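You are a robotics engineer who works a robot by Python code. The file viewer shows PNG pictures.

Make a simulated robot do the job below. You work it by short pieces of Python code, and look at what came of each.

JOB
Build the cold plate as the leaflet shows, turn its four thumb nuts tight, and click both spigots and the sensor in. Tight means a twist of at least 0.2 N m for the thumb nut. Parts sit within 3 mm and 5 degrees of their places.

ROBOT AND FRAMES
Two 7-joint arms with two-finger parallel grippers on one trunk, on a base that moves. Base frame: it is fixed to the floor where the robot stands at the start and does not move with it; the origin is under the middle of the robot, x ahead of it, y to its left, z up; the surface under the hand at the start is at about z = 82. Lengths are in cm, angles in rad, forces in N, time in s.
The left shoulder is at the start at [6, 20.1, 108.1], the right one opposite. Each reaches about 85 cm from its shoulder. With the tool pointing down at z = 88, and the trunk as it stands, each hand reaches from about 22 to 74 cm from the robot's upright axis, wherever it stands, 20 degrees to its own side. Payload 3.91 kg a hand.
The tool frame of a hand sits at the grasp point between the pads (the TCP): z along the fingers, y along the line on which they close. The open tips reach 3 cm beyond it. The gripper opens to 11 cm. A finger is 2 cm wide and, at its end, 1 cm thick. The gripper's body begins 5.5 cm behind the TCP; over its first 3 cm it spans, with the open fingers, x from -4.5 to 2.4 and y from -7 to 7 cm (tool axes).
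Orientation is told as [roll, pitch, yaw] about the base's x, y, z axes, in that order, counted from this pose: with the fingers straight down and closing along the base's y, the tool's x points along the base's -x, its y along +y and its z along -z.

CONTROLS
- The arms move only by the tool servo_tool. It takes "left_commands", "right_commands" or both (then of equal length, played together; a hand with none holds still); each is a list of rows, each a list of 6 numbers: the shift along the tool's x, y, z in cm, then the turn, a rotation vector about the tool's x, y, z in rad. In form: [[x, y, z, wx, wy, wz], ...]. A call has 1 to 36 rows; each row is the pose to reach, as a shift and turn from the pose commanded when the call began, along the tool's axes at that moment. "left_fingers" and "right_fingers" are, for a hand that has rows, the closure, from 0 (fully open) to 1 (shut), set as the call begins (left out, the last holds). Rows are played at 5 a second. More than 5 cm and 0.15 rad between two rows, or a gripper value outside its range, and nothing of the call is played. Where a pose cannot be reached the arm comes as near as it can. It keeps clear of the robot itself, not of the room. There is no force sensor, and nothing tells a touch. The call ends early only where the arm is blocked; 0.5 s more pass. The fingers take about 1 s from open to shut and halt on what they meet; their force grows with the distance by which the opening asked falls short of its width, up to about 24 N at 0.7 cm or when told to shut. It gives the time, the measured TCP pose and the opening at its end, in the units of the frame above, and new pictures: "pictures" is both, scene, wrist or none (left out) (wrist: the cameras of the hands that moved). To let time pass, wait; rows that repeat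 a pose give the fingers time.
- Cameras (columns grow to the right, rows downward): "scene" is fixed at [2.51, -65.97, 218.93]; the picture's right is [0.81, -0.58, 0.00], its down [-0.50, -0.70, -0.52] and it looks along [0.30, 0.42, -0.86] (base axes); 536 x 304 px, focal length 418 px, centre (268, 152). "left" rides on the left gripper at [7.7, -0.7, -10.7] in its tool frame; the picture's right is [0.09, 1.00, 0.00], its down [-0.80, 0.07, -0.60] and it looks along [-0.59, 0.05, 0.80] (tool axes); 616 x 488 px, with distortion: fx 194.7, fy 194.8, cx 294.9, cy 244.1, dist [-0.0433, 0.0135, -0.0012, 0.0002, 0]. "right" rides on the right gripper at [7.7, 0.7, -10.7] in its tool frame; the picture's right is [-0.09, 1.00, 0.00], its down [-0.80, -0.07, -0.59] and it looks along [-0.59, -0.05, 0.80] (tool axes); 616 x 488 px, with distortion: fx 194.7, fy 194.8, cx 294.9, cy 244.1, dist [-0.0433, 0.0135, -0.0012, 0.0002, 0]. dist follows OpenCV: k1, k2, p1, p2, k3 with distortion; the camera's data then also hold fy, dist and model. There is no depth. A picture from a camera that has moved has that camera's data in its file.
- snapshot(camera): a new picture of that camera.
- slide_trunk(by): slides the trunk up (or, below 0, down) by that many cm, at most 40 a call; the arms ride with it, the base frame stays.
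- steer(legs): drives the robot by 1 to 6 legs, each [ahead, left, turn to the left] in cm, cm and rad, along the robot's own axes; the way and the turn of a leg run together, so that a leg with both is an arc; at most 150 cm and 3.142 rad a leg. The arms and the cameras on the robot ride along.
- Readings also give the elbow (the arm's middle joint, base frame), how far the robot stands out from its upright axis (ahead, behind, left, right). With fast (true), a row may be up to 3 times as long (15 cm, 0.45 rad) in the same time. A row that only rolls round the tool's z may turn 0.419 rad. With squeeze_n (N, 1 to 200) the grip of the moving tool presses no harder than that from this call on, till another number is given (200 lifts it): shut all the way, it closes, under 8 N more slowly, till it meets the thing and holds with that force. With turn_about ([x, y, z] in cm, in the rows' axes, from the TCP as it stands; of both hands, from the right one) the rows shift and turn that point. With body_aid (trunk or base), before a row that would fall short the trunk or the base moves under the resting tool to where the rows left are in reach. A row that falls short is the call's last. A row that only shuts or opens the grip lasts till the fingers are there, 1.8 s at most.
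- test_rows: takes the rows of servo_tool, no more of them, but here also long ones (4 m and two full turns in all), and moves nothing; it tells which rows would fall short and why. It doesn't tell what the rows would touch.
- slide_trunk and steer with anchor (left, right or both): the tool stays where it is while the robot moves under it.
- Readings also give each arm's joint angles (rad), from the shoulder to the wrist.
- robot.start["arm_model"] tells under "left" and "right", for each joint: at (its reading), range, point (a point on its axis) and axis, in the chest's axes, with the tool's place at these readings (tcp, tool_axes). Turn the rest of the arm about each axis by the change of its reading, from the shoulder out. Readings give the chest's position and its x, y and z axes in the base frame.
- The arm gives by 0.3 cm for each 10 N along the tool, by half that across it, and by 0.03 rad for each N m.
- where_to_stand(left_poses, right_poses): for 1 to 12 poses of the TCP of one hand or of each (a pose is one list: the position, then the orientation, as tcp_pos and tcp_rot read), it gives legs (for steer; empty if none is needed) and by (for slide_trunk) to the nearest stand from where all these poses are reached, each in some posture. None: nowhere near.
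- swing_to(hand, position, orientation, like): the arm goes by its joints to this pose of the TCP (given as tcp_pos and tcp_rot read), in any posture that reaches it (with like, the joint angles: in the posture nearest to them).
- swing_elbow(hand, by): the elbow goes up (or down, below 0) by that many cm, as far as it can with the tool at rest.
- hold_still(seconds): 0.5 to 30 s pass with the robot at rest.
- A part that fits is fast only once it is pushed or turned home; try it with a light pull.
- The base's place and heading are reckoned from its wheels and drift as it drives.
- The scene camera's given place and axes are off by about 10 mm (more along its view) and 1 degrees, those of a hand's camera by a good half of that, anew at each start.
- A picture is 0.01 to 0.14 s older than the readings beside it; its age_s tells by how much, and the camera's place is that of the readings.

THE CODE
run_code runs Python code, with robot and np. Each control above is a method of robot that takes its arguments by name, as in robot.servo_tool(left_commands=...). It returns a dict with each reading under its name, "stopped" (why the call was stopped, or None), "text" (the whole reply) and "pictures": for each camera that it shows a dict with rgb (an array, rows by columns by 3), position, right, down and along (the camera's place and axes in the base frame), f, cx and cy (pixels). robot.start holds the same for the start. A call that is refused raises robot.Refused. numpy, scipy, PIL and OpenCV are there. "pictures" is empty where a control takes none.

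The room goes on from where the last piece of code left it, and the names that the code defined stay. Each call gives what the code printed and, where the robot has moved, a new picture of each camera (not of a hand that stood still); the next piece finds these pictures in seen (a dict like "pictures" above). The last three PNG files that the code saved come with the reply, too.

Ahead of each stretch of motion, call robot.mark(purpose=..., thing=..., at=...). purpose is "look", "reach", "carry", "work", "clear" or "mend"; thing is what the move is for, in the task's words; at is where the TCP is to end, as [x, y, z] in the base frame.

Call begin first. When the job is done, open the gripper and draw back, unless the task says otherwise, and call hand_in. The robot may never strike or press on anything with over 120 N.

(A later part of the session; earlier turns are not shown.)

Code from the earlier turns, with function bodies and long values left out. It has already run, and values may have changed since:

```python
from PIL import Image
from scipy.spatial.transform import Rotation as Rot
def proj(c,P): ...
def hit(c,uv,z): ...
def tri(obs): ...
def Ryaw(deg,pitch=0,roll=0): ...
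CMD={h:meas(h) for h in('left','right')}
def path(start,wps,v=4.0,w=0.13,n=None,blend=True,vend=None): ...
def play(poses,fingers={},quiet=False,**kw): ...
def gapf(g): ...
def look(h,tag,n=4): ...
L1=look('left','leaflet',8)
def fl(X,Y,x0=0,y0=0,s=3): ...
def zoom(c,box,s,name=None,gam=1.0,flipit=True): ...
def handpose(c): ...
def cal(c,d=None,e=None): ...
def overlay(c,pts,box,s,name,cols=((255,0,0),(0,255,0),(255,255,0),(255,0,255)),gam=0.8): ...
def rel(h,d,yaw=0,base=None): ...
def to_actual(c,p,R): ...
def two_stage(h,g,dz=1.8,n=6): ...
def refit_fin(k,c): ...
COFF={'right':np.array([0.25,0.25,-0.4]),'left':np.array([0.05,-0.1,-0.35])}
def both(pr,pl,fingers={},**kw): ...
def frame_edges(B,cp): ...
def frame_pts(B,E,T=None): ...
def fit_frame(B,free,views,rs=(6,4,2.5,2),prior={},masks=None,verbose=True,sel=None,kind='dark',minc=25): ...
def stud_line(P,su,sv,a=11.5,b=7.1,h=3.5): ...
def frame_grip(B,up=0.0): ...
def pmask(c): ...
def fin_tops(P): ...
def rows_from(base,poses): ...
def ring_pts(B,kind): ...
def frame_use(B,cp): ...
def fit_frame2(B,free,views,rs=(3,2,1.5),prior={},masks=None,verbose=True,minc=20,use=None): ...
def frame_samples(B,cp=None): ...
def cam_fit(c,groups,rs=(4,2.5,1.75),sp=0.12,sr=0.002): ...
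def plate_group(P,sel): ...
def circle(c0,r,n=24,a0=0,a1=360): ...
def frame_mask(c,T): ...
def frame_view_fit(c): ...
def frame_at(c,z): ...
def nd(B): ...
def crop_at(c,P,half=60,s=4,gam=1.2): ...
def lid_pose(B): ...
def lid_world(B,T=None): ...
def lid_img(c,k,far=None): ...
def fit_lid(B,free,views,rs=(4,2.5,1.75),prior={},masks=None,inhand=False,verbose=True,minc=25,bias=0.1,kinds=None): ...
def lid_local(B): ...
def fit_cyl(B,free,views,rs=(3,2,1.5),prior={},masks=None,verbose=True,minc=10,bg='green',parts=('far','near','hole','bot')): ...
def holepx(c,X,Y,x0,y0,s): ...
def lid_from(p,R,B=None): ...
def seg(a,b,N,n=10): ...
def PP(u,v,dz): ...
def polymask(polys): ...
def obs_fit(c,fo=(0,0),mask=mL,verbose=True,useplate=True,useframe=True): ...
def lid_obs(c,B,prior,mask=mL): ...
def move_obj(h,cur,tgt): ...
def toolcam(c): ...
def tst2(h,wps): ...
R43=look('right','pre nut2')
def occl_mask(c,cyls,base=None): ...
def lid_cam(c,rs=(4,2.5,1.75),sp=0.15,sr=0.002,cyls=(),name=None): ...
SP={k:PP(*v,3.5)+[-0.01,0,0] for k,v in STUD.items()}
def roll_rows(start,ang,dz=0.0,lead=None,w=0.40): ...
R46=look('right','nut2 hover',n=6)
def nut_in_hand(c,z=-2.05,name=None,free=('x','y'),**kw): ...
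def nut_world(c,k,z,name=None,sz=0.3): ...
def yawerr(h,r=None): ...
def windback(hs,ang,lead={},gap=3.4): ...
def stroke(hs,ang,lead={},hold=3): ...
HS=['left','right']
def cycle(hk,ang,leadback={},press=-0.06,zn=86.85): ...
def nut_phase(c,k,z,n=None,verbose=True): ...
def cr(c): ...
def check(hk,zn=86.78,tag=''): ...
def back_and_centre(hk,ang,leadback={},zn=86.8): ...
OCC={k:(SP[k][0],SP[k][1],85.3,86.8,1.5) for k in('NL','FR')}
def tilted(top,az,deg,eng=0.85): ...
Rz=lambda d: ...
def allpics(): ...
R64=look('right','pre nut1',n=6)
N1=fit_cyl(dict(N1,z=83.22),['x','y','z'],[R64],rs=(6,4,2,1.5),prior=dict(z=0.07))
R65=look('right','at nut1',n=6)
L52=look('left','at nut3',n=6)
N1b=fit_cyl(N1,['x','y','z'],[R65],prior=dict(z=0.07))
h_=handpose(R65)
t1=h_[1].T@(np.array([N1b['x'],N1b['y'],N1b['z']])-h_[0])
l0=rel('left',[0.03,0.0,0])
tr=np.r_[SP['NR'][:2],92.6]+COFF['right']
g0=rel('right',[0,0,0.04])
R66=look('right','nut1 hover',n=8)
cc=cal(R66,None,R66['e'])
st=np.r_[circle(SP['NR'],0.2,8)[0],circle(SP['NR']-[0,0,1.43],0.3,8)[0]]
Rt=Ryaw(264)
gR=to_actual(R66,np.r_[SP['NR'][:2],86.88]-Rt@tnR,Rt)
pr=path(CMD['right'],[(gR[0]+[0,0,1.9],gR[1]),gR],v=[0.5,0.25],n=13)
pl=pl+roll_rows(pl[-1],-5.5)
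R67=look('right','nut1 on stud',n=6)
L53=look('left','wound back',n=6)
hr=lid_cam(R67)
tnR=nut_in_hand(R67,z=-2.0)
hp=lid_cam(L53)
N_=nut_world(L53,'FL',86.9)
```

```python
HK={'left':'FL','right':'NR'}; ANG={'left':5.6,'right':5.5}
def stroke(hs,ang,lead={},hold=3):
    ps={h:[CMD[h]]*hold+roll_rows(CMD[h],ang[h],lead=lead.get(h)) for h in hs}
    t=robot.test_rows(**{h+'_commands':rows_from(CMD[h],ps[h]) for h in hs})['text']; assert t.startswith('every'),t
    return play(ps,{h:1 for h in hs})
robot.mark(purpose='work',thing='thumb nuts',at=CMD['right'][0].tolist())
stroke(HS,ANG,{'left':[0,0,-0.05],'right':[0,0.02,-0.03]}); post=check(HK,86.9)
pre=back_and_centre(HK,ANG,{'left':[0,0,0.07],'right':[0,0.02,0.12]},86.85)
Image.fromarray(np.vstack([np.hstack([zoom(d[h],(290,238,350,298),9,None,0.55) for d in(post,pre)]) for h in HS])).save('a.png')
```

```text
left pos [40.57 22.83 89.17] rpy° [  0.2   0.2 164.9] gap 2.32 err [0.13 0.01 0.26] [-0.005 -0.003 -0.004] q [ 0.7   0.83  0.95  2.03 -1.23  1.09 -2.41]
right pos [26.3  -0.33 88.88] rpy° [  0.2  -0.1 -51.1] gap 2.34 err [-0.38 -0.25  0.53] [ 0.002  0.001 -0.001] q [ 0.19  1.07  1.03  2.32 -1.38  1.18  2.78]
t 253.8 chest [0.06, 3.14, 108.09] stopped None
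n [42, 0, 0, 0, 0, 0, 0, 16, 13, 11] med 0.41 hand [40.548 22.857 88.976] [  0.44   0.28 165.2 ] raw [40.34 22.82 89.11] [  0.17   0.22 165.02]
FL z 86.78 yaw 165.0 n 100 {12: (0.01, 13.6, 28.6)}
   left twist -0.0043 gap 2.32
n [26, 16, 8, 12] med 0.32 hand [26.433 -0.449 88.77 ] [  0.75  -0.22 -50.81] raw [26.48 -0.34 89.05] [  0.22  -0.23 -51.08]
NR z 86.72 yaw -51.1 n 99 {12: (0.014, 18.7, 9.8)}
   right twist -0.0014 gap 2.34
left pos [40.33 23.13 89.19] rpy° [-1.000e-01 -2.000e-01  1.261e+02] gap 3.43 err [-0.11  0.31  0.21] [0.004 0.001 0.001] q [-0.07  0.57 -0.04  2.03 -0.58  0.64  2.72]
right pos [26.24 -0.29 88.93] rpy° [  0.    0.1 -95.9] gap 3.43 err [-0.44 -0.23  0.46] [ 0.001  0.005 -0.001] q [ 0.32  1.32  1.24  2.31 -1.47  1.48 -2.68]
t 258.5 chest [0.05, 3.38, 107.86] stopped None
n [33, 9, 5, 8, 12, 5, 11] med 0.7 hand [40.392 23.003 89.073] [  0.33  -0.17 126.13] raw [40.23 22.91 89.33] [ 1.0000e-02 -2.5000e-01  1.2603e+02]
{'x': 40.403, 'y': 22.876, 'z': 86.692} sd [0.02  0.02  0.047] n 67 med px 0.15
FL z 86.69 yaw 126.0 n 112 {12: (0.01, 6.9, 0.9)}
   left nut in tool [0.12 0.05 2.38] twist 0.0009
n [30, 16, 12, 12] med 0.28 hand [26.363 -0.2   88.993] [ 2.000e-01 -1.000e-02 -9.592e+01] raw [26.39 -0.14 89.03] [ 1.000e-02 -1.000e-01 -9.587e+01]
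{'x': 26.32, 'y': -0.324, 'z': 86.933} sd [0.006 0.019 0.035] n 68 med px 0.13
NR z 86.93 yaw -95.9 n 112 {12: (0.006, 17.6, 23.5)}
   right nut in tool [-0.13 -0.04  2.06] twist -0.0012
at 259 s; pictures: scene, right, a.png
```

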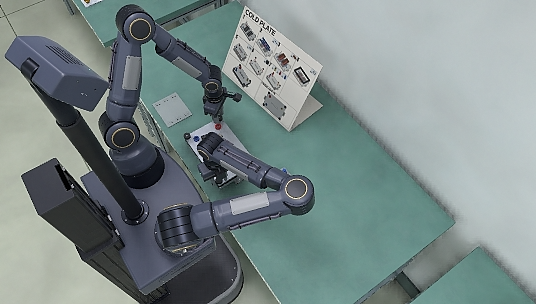

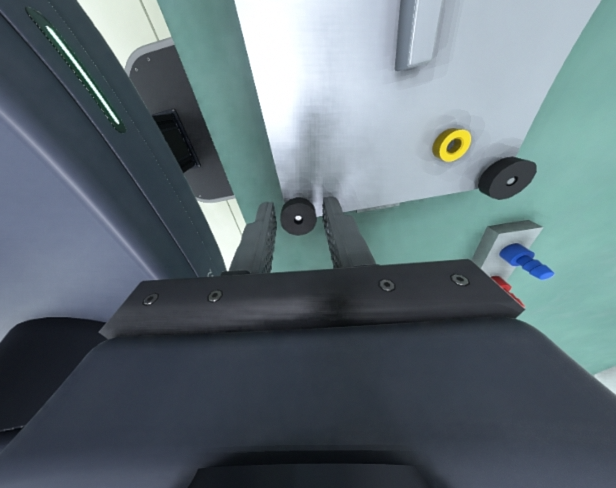

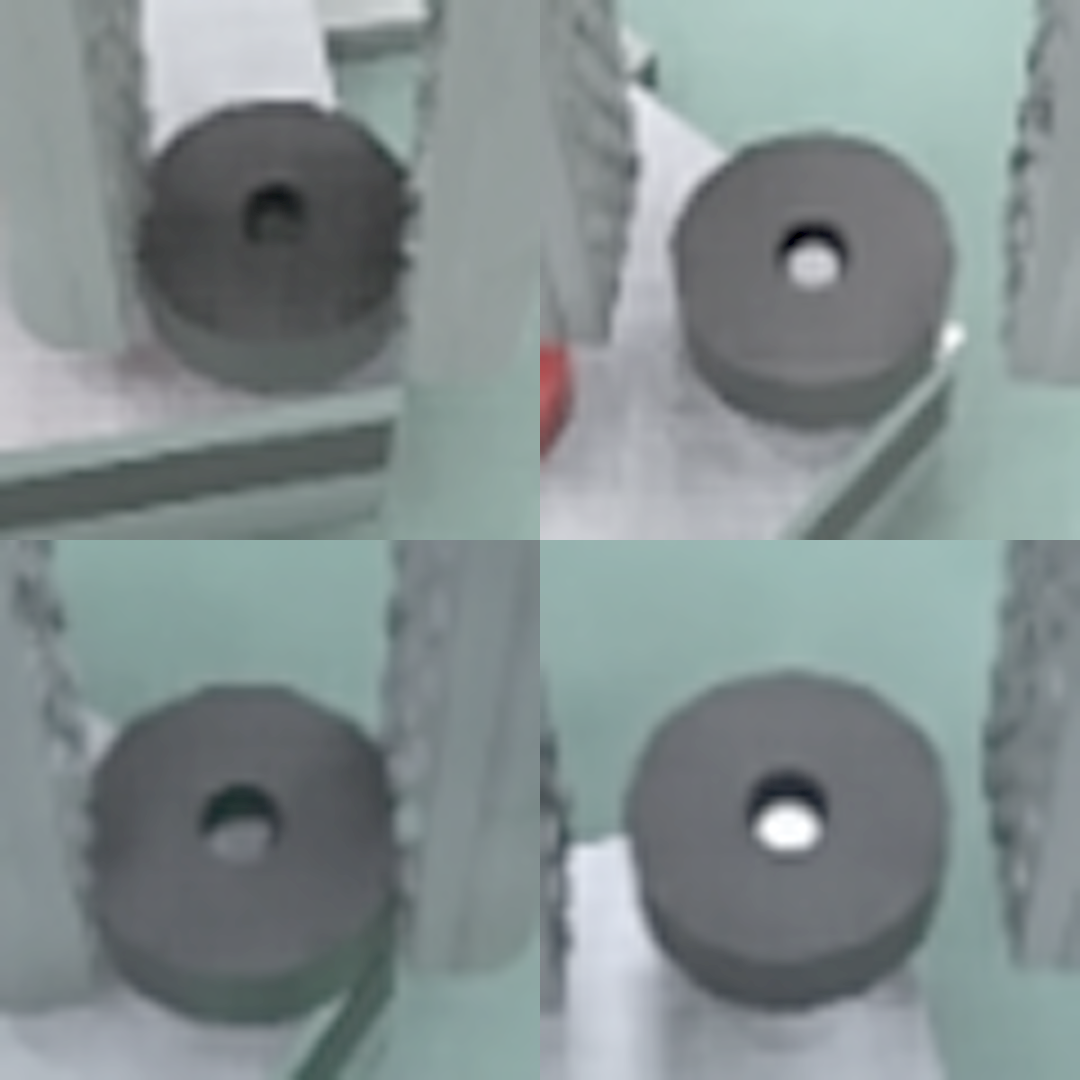

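```python
robot.mark(purpose='work',thing='thumb nuts',at=CMD['right'][0].tolist())
stroke(HS,ANG,{'left':[0,-0.03,-0.04],'right':[0,-0.03,-0.06]}); post=check(HK,86.8)
pre=back_and_centre(HK,ANG,{'left':[0,0,0.05],'right':[0,0,0.02]},86.75)
stroke(HS,ANG,{'left':[0,0,-0.04],'right':[0,0,-0.06]}); post=check(HK,86.7)
Image.fromarray(np.vstack([np.hstack([zoom(d[h],(290,238,350,298),9,None,0.55) for d in(pre,post)]) for h in HS])).save('a.png')
```

```text
left pos [40.23 23.05 89.35] rpy° [  0.3  -0.2 165.3] gap 2.33 err [-0.21  0.26  0.41] [-0.004  0.004  0.003] q [ 0.7   0.83  0.96  2.03 -1.22  1.1  -2.41]
right pos [26.22 -0.22 88.88] rpy° [  0.2   0.1 -51.3] gap 2.33 err [-0.46 -0.13  0.47] [ 0.003  0.003 -0.005] q [ 0.2   1.08  1.04  2.31 -1.37  1.19  2.78]
t 263.1 chest [-0.06, 3.28, 107.95] stopped None
n [43, 0, 0, 0, 0, 0, 0, 16, 13, 11] med 0.47 hand [40.317 22.919 89.063] [  0.42  -0.18 165.41] raw [40.23 22.84 89.21] [  0.17  -0.3  165.2 ]
FL z 86.69 yaw 165.2 n 106 {12: (0.009, 23.1, 7.9)}
   left twist 0.0027 gap 2.33
n [27, 16, 6, 12] med 0.38 hand [26.366 -0.36  88.783] [ 5.300e-01 -1.000e-02 -5.094e+01] raw [26.38 -0.16 88.93] [ 1.300e-01 -2.000e-02 -5.117e+01]
NR z 86.68 yaw -51.2 n 100 {12: (0.004, 26.9, 18.0)}
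   right twist -0.0054 gap 2.33
left pos [40.37 22.89 89.28] rpy° [ 0.000e+00 -1.000e-01  1.264e+02] gap 3.43 err [-0.07  0.1   0.29] [0.001 0.001 0.007] q [-0.06  0.57 -0.03  2.03 -0.58  0.64  2.73]
right pos [26.4  -0.24 88.88] rpy° [  0.2   0.2 -95.7] gap 3.44 err [-0.28 -0.15  0.45] [0.003 0.001 0.003] q [ 0.32  1.32  1.23  2.31 -1.49  1.48 -2.68]
t 267.4 chest [0.09, 3.16, 108.01] stopped None
n [30, 9, 6, 7, 12, 5, 11] med 0.61 hand [40.448 22.985 89.124] [ 3.3000e-01 -9.0000e-02  1.2643e+02] raw [40.39 23.01 89.33] [ 7.0000e-02 -2.2000e-01  1.2628e+02]
{'x': 40.39, 'y': 22.894, 'z': 86.579} sd [0.02  0.02  0.049] n 68 med px 0.15
FL z 86.58 yaw 126.3 n 111 {12: (0.012, 26.3, 20.0)}
   left nut in tool [0.04 0.09 2.55] twist 0.0069
n [30, 16, 12, 12] med 0.35 hand [26.385 -0.287 88.868] [ 4.700e-01  4.000e-02 -9.571e+01] raw [26.4  -0.24 88.95] [ 2.300e-01 -5.000e-02 -9.566e+01]
{'x': 26.325, 'y': -0.33, 'z': 86.834} sd [0.007 0.02  0.037] n 67 med px 0.16
NR z 86.83 yaw -95.7 n 111 {12: (0.012, 1.8, 7.4)}
   right nut in tool [-0.05 -0.07  2.03] twist 0.0028
left pos [40.3  22.89 89.17] rpy° [  0.2  -0.2 164.8] gap 2.32 err [-0.14  0.1   0.22] [-0.002  0.004 -0.005] q [ 0.7   0.83  0.96  2.03 -1.22  1.11 -2.41]
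right pos [26.3  -0.32 88.83] rpy° [  0.2  -0.1 -51.1] gap 2.34 err [-0.38 -0.23  0.46] [ 0.002  0.001 -0.002] q [ 0.2   1.09  1.05  2.31 -1.38  1.21  2.78]
t 272.1 chest [0.03, 3.22, 107.8] stopped None
n [43, 0, 0, 0, 0, 0, 0, 16, 13, 11] med 0.4 hand [40.389 22.902 89.024] [ 4.6000e-01 -5.0000e-02  1.6526e+02] raw [40.35 22.91 89.12] [ 2.0000e-01 -1.6000e-01  1.6492e+02]
FL z 86.52 yaw 164.9 n 106 {12: (0.008, 6.9, 22.0)}
   left twist -0.0053 gap 2.32
n [27, 16, 6, 12] med 0.39 hand [26.416 -0.422 88.704] [  0.52  -0.15 -50.81] raw [26.48 -0.27 88.93] [ 2.000e-02 -2.100e-01 -5.107e+01]
NR z 86.58 yaw -51.1 n 98 {12: (0.012, 17.6, 8.7)}
   right twist -0.0024 gap 2.34
at 272 s; pictures: scene, right, left, a.png
```

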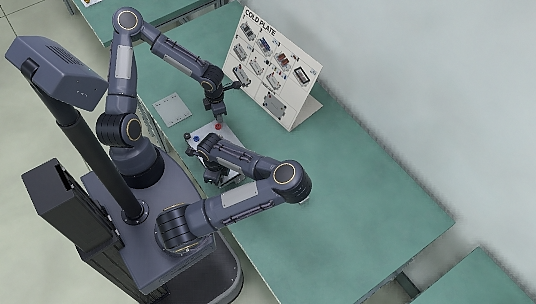

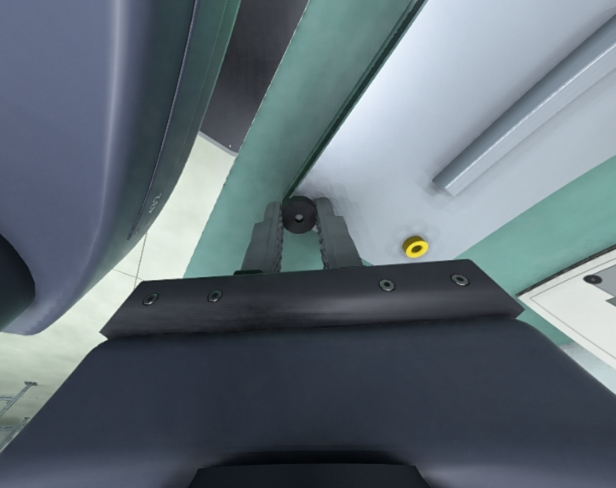

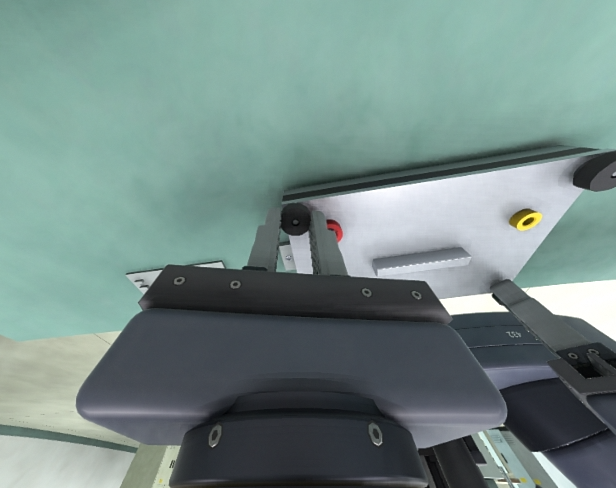

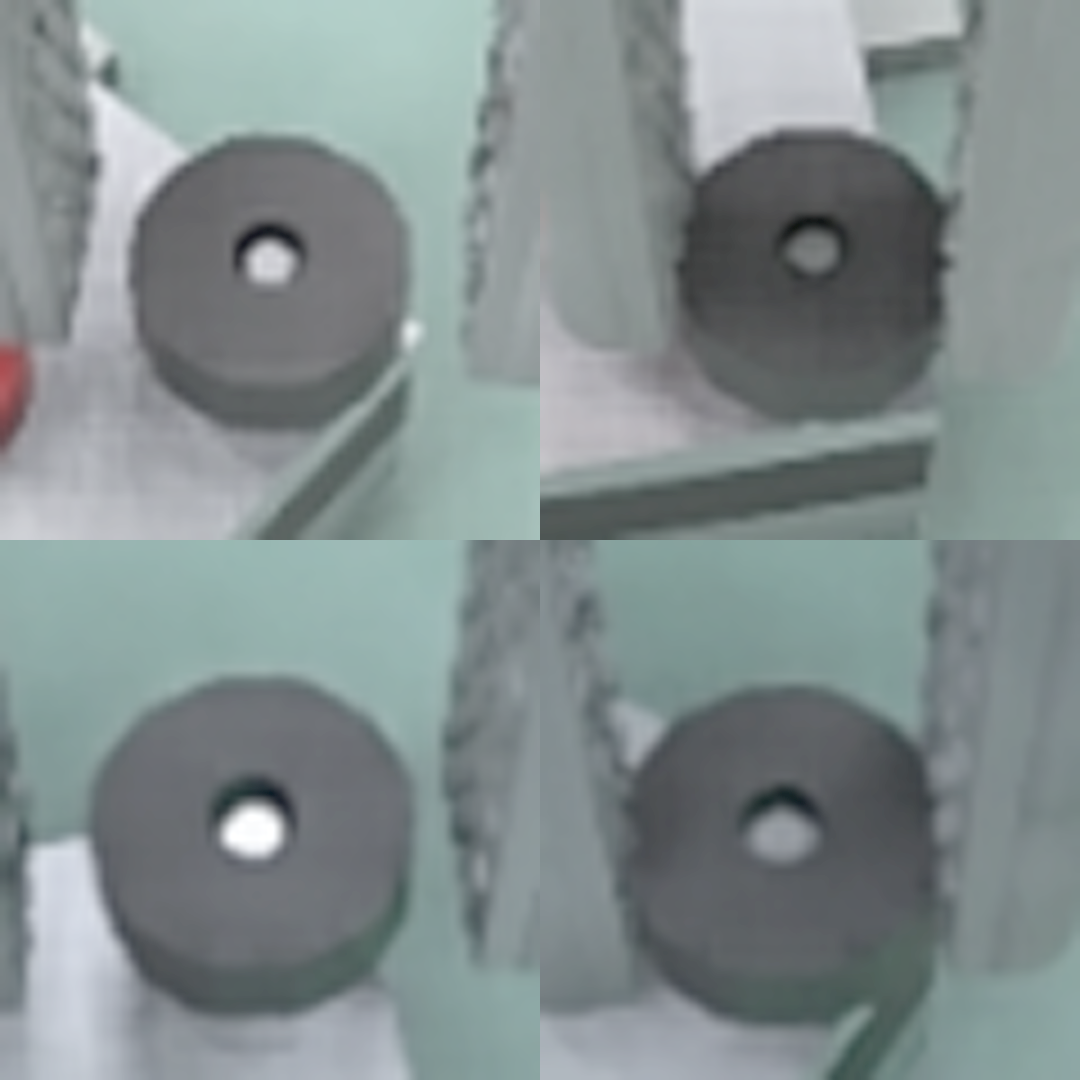

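```python
pre=back_and_centre(HK,ANG,{'left':[0,0,0.02],'right':[0,0,0.0]},86.65)
stroke(HS,{'left':5.3,'right':5.5},{'left':[0,0,-0.04],'right':[0,0,-0.06]}); post=check(HK,86.6)
Image.fromarray(np.vstack([np.hstack([zoom(d[h],(290,238,350,298),9,None,0.55) for d in(pre,post)]) for h in HS])).save('a.png')
```

```text
left pos [40.33 23.02 89.22] rpy° [-1.000e-01 -2.000e-01  1.261e+02] gap 3.43 err [-0.11  0.23  0.25] [0.004 0.001 0.002] q [-0.05  0.57 -0.02  2.03 -0.6   0.64  2.74]
right pos [26.33 -0.3  88.83] rpy° [ -0.2   0.2 -96.1] gap 3.44 err [-0.35 -0.21  0.46] [ 0.004  0.008 -0.004] q [ 0.32  1.33  1.24  2.31 -1.48  1.49 -2.68]
t 276.5 chest [-0.0, 3.27, 107.89] stopped None
n [29, 9, 5, 8, 11, 4, 11] med 0.65 hand [40.432 22.913 89.081] [-1.2000e-01 -2.9000e-01  1.2618e+02] raw [40.38 22.91 89.24] [ -0.25  -0.31 126.19]
{'x': 40.413, 'y': 22.867, 'z': 86.561} sd [0.02  0.022 0.05 ] n 69 med px 0.17
FL z 86.56 yaw 126.2 n 113 {12: (0.01, 4.1, 27.9)}
   left nut in tool [0.04 0.05 2.52] twist 0.0019
n [30, 16, 12, 12] med 0.35 hand [26.373 -0.295 88.814] [ 8.000e-02  2.100e-01 -9.613e+01] raw [26.45 -0.31 88.83] [ -0.17   0.15 -96.16]
{'x': 26.318, 'y': -0.324, 'z': 86.749} sd [0.007 0.018 0.035] n 65 med px 0.12
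NR z 86.75 yaw -96.2 n 111 {12: (0.006, 17.1, 23.2)}
   right nut in tool [-0.04 -0.05  2.06] twist -0.0042
Traceback (most recent call last):
  File "code127", line 3, in <module>
    stroke(HS,{'left':5.3,'right':5.5},{'left':[0,0,-0.04],'right':[0,0,-0.06]}); post=check(HK,86.6)
    ~~~~~~^^^^^^^^^^^^^^^^^^^^^^^^^^^^^^^^^^^^^^^^^^^^^^^^^^^^^^^^^^^^^^^^^^^^^^
  File "code125", line 5, in stroke
    t=robot.test_rows(**{h+'_commands':rows_from(CMD[h],ps[h]) for h in hs})['text']; assert t.startswith('every'),t
      ~~~~~~~~~~~~~~~^^^^^^^^^^^^^^^^^^^^^^^^^^^^^^^^^^^^^^^^^^^^^^^^^^^^^^^
Refused: give rows for one hand, or as many for the one as for the other
at 277 s; pictures: scene, right, left
```

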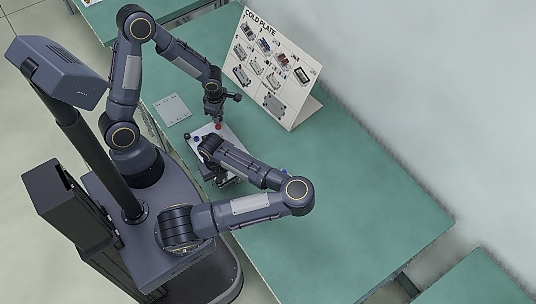

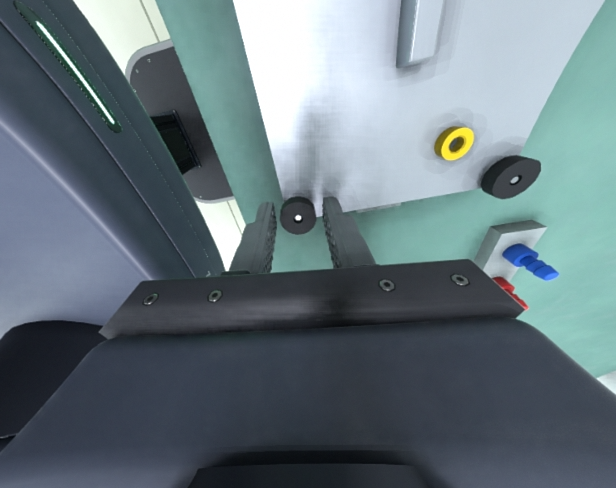

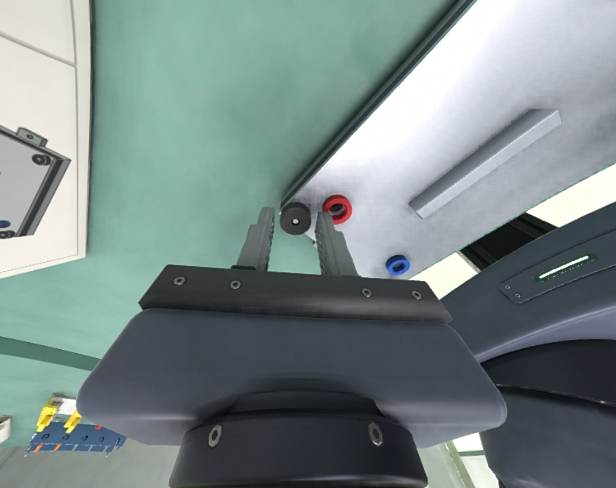

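```python
def stroke(hs,ang,lead={},hold=3):
    ps={h:[CMD[h]]*hold+roll_rows(CMD[h],ang[h],lead=lead.get(h)) for h in hs}; n=max(map(len,ps.values())); ps={h:v+[v[-1]]*(n-len(v)) for h,v in ps.items()}
    t=robot.test_rows(**{h+'_commands':rows_from(CMD[h],ps[h]) for h in hs})['text']; assert t.startswith('every'),t
    return play(ps,{h:1 for h in hs})
stroke(HS,{'left':5.3,'right':5.5},{'left':[0,0,-0.04],'right':[0,0,-0.06]}); post=check(HK,86.6)
Image.fromarray(np.vstack([np.hstack([zoom(d[h],(290,238,350,298),9,None,0.55) for d in(pre,post)]) for h in HS])).save('a.png')
```

```text
left pos [40.35 22.97 89.26] rpy° [   0.3    0.  -177.5] gap 2.46 err [-0.09  0.18  0.33] [-0.005 -0.     0.003] q [ 0.68  0.81  0.93  2.03 -1.2   1.08 -2.12]
right pos [26.27 -0.29 88.79] rpy° [  0.1  -0.2 -51.2] gap 2.32 err [-0.41 -0.2   0.48] [-0.001  0.002 -0.003] q [ 0.21  1.1   1.05  2.31 -1.39  1.21  2.79]
t 281.2 chest [-0.04, 3.28, 107.92] stopped None
n [34, 0, 0, 0, 0, 0, 0, 16, 13, 11] med 0.47 hand [40.411 22.722 89.013] [   0.49   -0.22 -177.42] raw [40.34 22.66 89.26] [   0.3    -0.18 -177.45]
FL z 86.47 yaw -177.4 n 102 {12: (0.006, 24.9, 22.4)}
   left twist 0.0029 gap 2.46
n [25, 16, 6, 12] med 0.31 hand [26.376 -0.368 88.657] [  0.59  -0.21 -50.87] raw [26.35 -0.24 88.91] [  0.07  -0.19 -51.18]
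NR z 86.48 yaw -51.2 n 96 {12: (0.006, 1.7, 22.9)}
   right twist -0.0034 gap 2.32
at 281 s; pictures: scene, right, left, a.png
```

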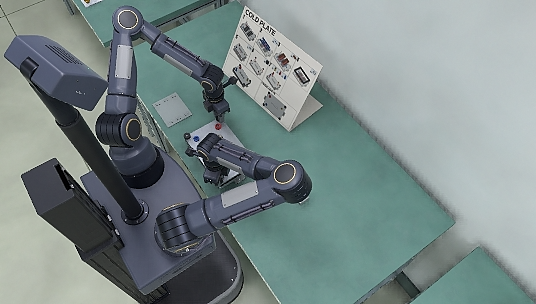

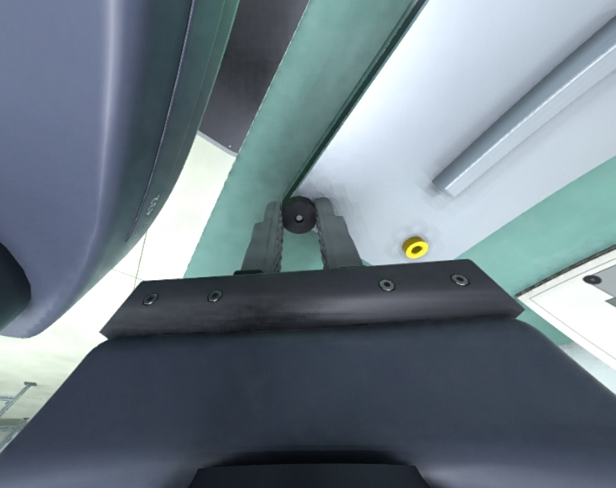

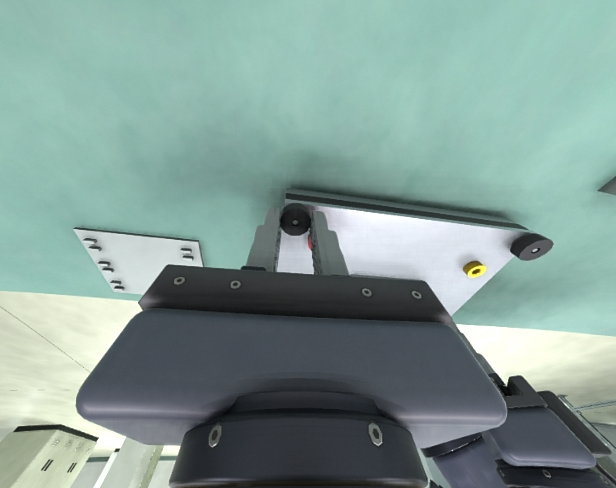

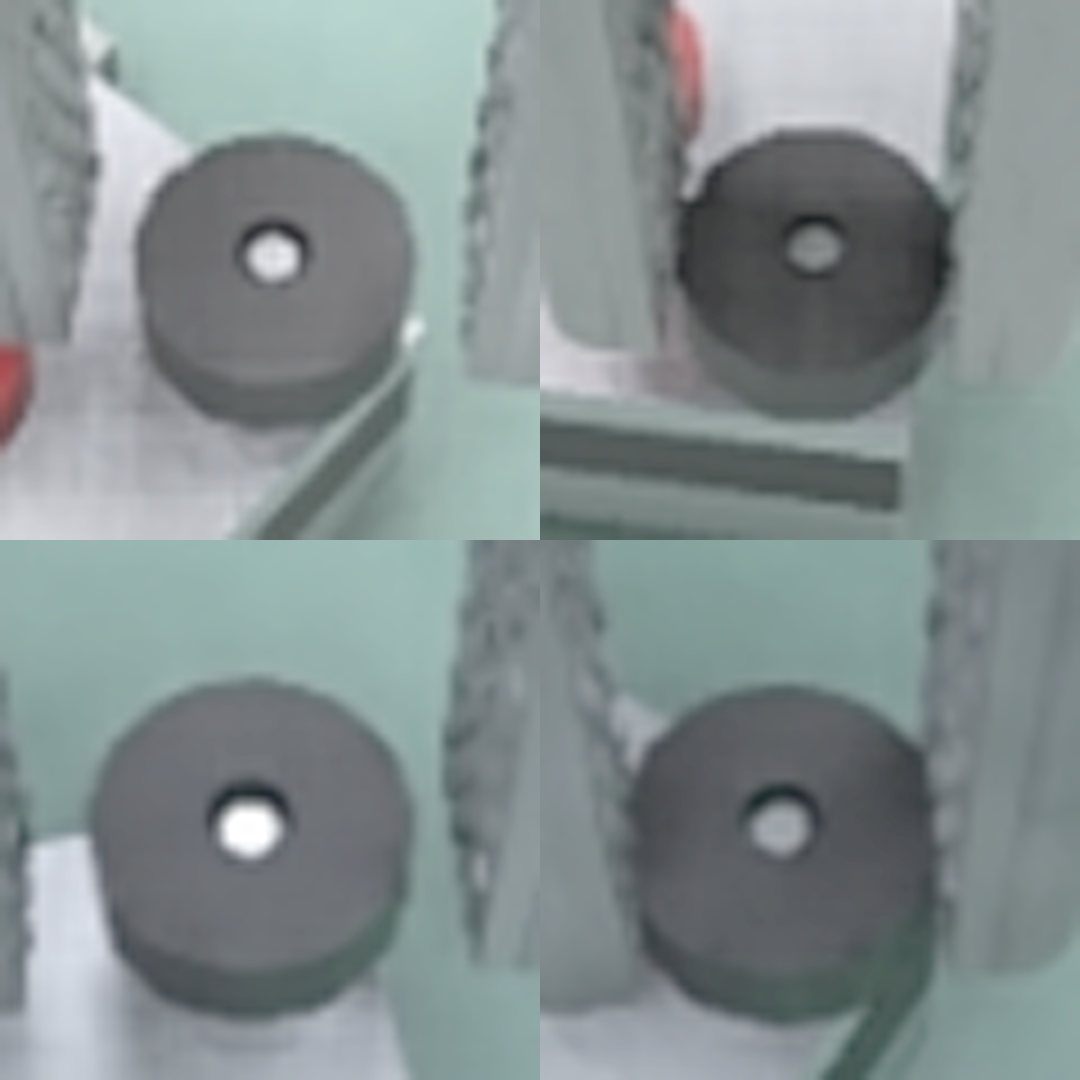

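```python
robot.mark(purpose='work',thing='thumb nuts',at=CMD['left'][0].tolist())
pl=[(CMD['left'][0],CMD['left'][1]@Rot.from_rotvec([0,0,a]).as_matrix()) for a in(0.09,0.18,0.262)]
pr=[CMD['right']]*2+roll_rows(CMD['right'],-5.5)
r=both(pr,pl,{'right':gapf(3.4)})
post2=check(HK,86.6)
hp=post2['right']['hp']; N_=nut_world(post2['right'],'NR',86.65); print(hp[1].T@(np.array([N_['x'],N_['y'],N_['z']])-hp[0]))
Image.fromarray(np.vstack([np.hstack([zoom(d[h],(290,238,350,298),9,None,0.55) for d in(post,post2)]) for h in HS])).save('a.png')
```

```text
right pos [26.36 -0.24 88.75] rpy° [ -0.1   0.2 -95.9] gap 3.42 err [-0.32 -0.15  0.44] [ 0.003  0.007 -0.001] q [ 0.33  1.33  1.23  2.31 -1.49  1.49 -2.68]
left pos [40.31 22.98 89.24] rpy° [-1.000e-01  1.000e-01  1.672e+02] gap 2.48 err [-0.13  0.19  0.31] [ 0.002 -0.001 -0.002] q [ 0.7   0.84  0.97  2.03 -1.24  1.11 -2.37]
t 285.1 chest [-0.0, 3.26, 108.0] stopped None
n [41, 0, 0, 0, 0, 0, 0, 16, 13, 11] med 0.42 hand [40.432 22.869 89.115] [1.8000e-01 6.0000e-02 1.6727e+02] raw [40.32 22.86 89.36] [-3.0000e-02  5.0000e-02  1.6717e+02]
FL z 86.58 yaw 167.2 n 102 {12: (0.012, 23.7, 6.5)}
   left twist -0.0023 gap 2.48
n [29, 16, 12, 12] med 0.35 hand [26.355 -0.299 88.743] [  0.17   0.2  -95.98] raw [26.37 -0.24 88.78] [-9.000e-02  1.200e-01 -9.579e+01]
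NR z 86.64 yaw -95.8 n 111 {12: (0.013, 0.7, 6.5)}
   right twist -0.0012 gap 3.42
{'x': 26.31, 'y': -0.337, 'z': 86.639} sd [0.008 0.021 0.039] n 67 med px 0.18
[-0.04915612 -0.04668538  2.10344682]
at 285 s; pictures: scene, right, left, a.png
```

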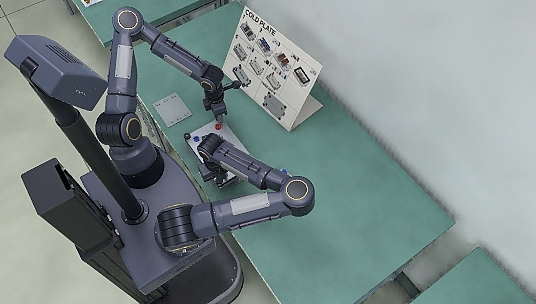

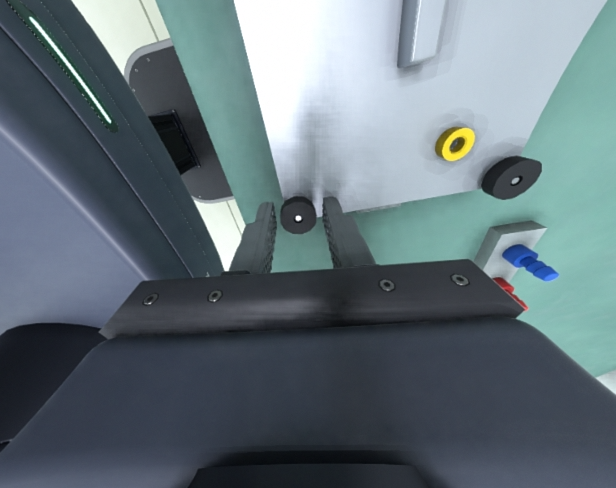

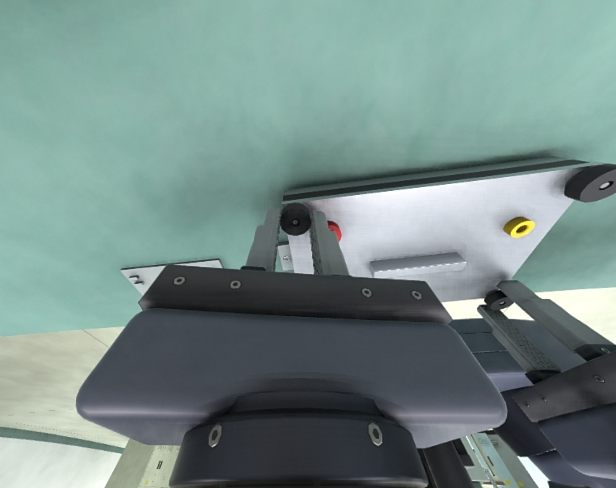

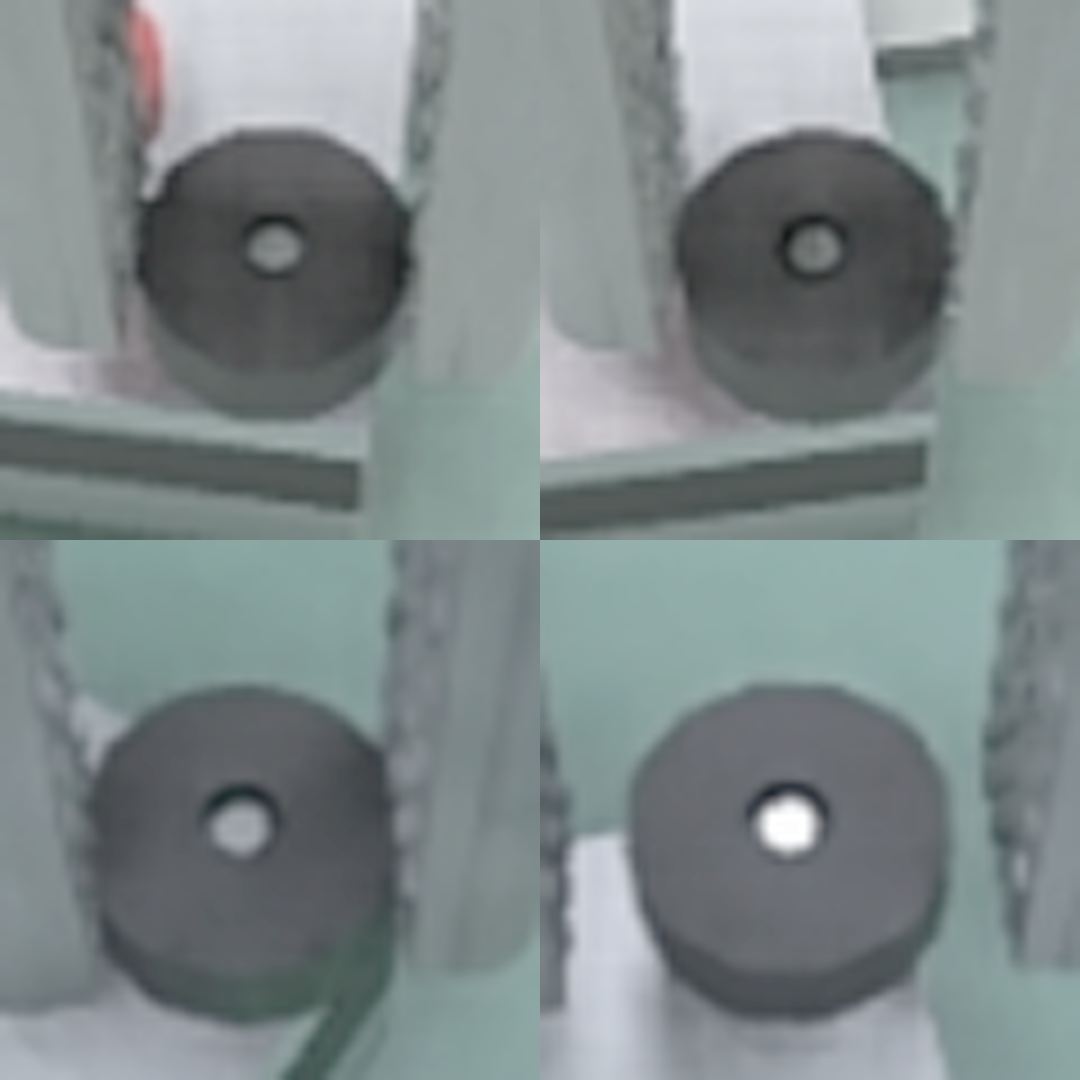

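```python
zoom(R66,(20,200,150,350),7,'a.png',0.8)
a=zoom(R43,(460,170,616,290),6,None,0.8); Image.fromarray(a).save('b.png')
c=L1; zoom(c,(0,150,616,488),2,'c.png',1.0)
```

```text
at 285 s; pictures: a.png, b.png, c.png
```

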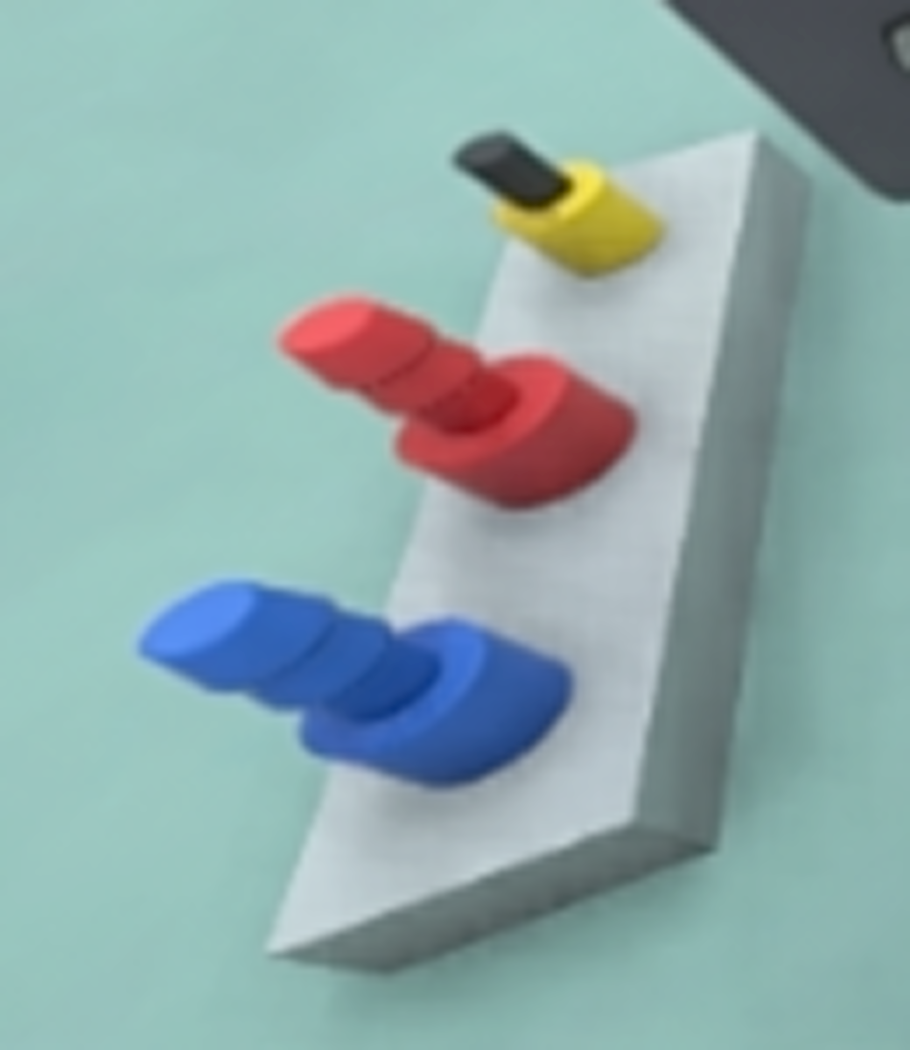

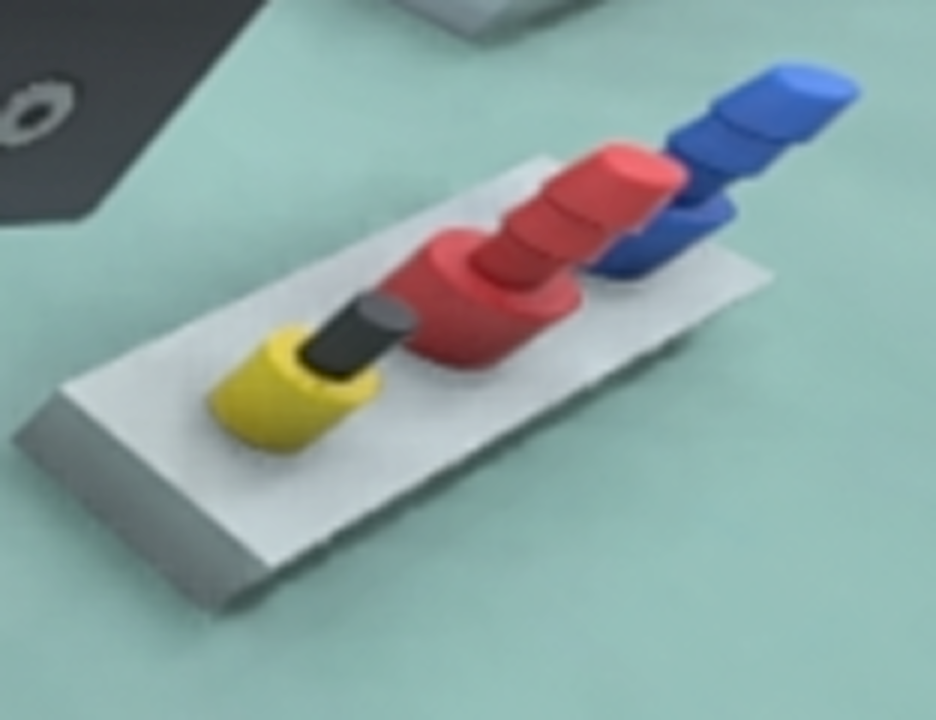

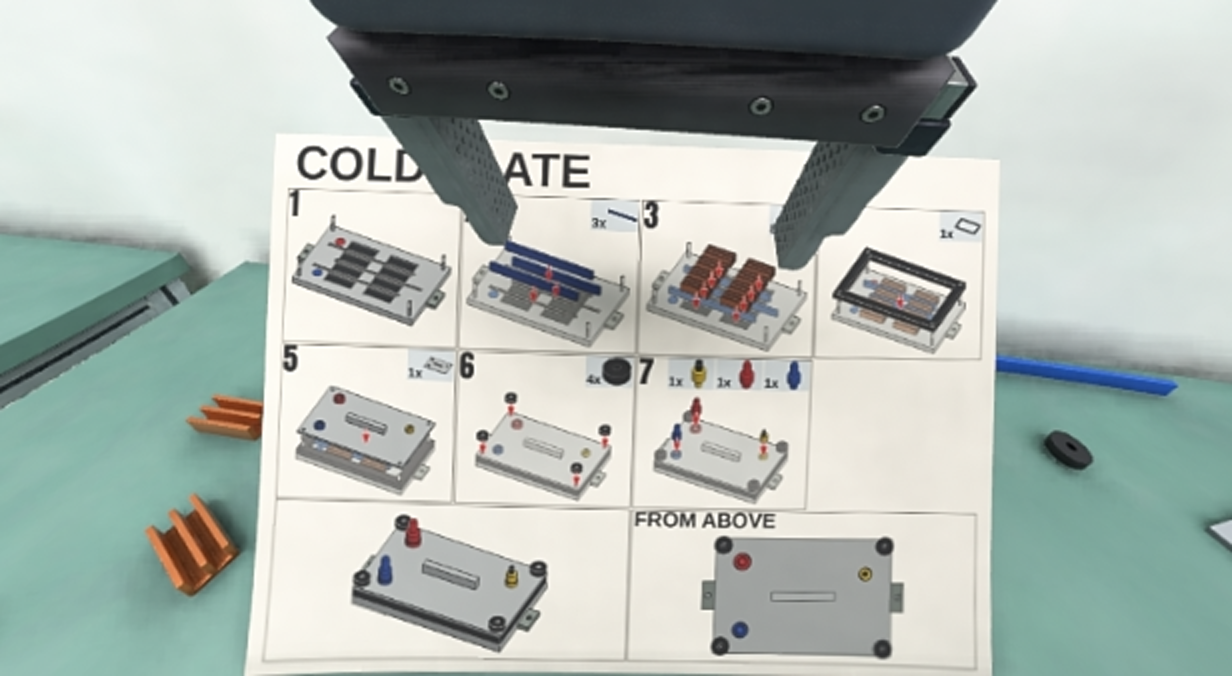

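```python
c66=cal(R66,None,R66['e']); c46=cal(R46,None,R46['e']); c43=cal(R43)
tops={}
for k,a,b,c_ in(('b',(199,620),(560,597),(810,84)),('r',(330,326),(372,394),(638,166)),('y',(484,152),(269,277),(385,312))):
    p,e=tri([(c66,fl(*a,20,200,7)),(c46,fl(*b,100,200,7)),(c43,fl(*c_,460,170,6))]); tops[k]=p; print(k,np.round(p,2),e)
p,e=tri([(c66,fl(755,131,20,200,7)),(c46,fl(426,234,100,200,7)),(c43,fl(273,567,460,170,6))]); print('holder corner',p,e)
p,e=tri([(c66,fl(267,951,20,200,7)),(c43,fl(543,155,460,170,6))]); print('holder corner',p,e)
for uv in((755,131),(637,820),(267,951)): print(hit(c66,fl(*uv,20,200,7),83.6))
zoom(L1,(315,325,410,405),12,'a.png',1.0)
```

```text
b [ 47.48 -10.29  87.1 ] [array([-0.7,  0.3]), array([ 0.6, -0.7]), array([0.2, 0.4])]
r [ 47.45 -15.28  87.12] [array([-0.3,  0.2]), array([ 0.7, -0.8]), array([0.7, 0.5])]
y [ 47.48 -20.23  86.04] [array([-0.3,  0.1]), array([ 0.6, -0.5]), array([0.5, 0.5])]
holder corner [ 46.96710784 -23.12492443  83.10964017] [array([ 9.5, -2.6]), array([12.2, -7.4]), array([28.1, 17.2])]
holder corner [46.6513617 -7.2003884 84.1446254] [array([-28.1,   9.8]), array([-19.6,   1.3])]
[ 45.34594636 -22.3752279   83.6       ]
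[45.17996725 -7.54956033 83.6       ]
[49.23077474 -7.66156786 83.6       ]
at 285 s; pictures: a.png
```

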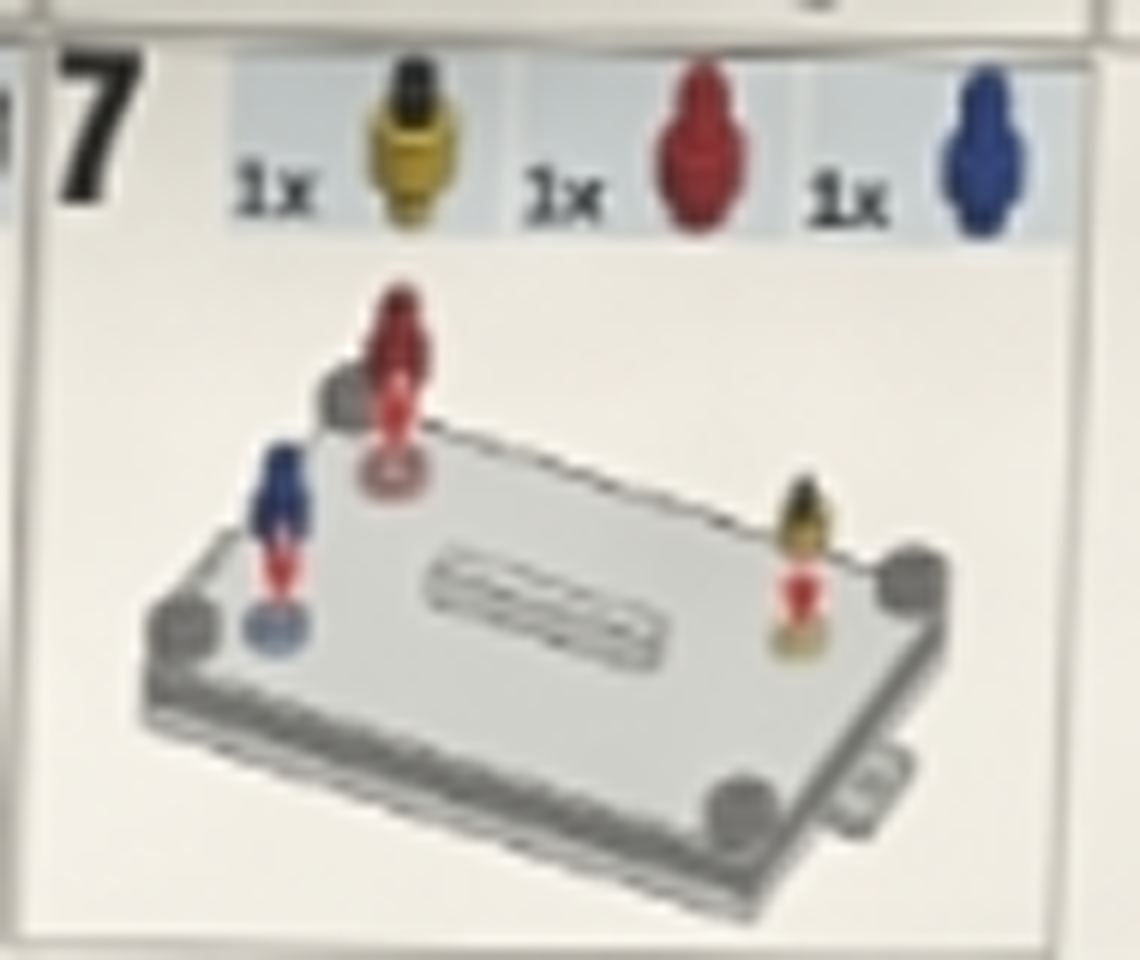

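```python
for c_,o,uvs in((c66,(20,200,7),((755,131),(637,820),(267,951))),(c46,(100,200,7),((426,234),(203,373),(922,699))),(c43,(460,170,6),((273,567),(62,389),(543,155),(776,276)))):
    print([np.round(hit(c_,fl(*uv,*o),83.3)[:2],2).tolist() for uv in uvs])
print(tri([(c66,fl(755,131,20,200,7)),(c46,fl(426,234,100,200,7)),(c43,fl(62,389,460,170,6))]))
print(tri([(c66,fl(637,820,20,200,7)),(c46,fl(922,699,100,200,7))]))
def plug_score(c,k):
    a=c['rgb'].astype(float)
    return {'r':a[...,0]-a[...,1],'b':a[...,2]-a[...,1],'y':a[...,0]-a[...,2]}[k]
PG={'b':dict(R=1.0,h=1.1,rt=0.45,ht=2.7),'r':dict(R=1.1,h=1.1,rt=0.5,ht=2.7),'y':dict(R=0.75,h=1.2,rt=0.35,ht=1.5)}
def plug_circles(B):
    R=Rot.from_euler('xy',[B.get('roll',0),B.get('pitch',0)]).as_matrix(); p=np.array([B['x'],B['y'],B['z']]); o={}   # origin: middle of the collar's top
    for k,(dz,r_,n) in dict(top=(0,B['R'],36),bot=(-B['h'],B['R'],36),tip=(B['ht'],B['rt'],20)).items():
        X,N,T=circle([0,0,dz],r_,n); o[k]=(p+X@R.T,N@R.T,T@R.T)
    return o
for k in 'bry':
    B=dict(PG[k],x=tops[k][0],y=tops[k][1],z=tops[k][2]-PG[k]['ht']); PG[k]=B
overlay(R66,[np.concatenate([proj(c66,v[0]) for k in 'bry' for v in plug_circles(PG[k]).values()])],(30,205,130,325),9,'a.png')
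overlay(R46,[np.concatenate([proj(c46,v[0]) for k in 'bry' for v in plug_circles(PG[k]).values()])],(120,225,230,320),9,'b.png')
```

```text
[[45.6, -22.82], [45.44, -7.76], [49.55, -7.88]]
[[45.36, -22.79], [49.37, -22.9], [45.41, -7.83]]
[[49.54, -22.65], [45.59, -22.64], [45.52, -7.67], [49.5, -7.68]]
(array([ 45.49708634, -22.68659302,  83.36663244]), [array([-0.4, -0.1]), array([ 0.9, -0.7]), array([0.7, 0.9])])
(array([45.41650043, -7.77659554, 83.33500112]), [array([0.1, 0.3]), array([-0.2, -0.2])])
at 285 s; pictures: a.png, b.png
```

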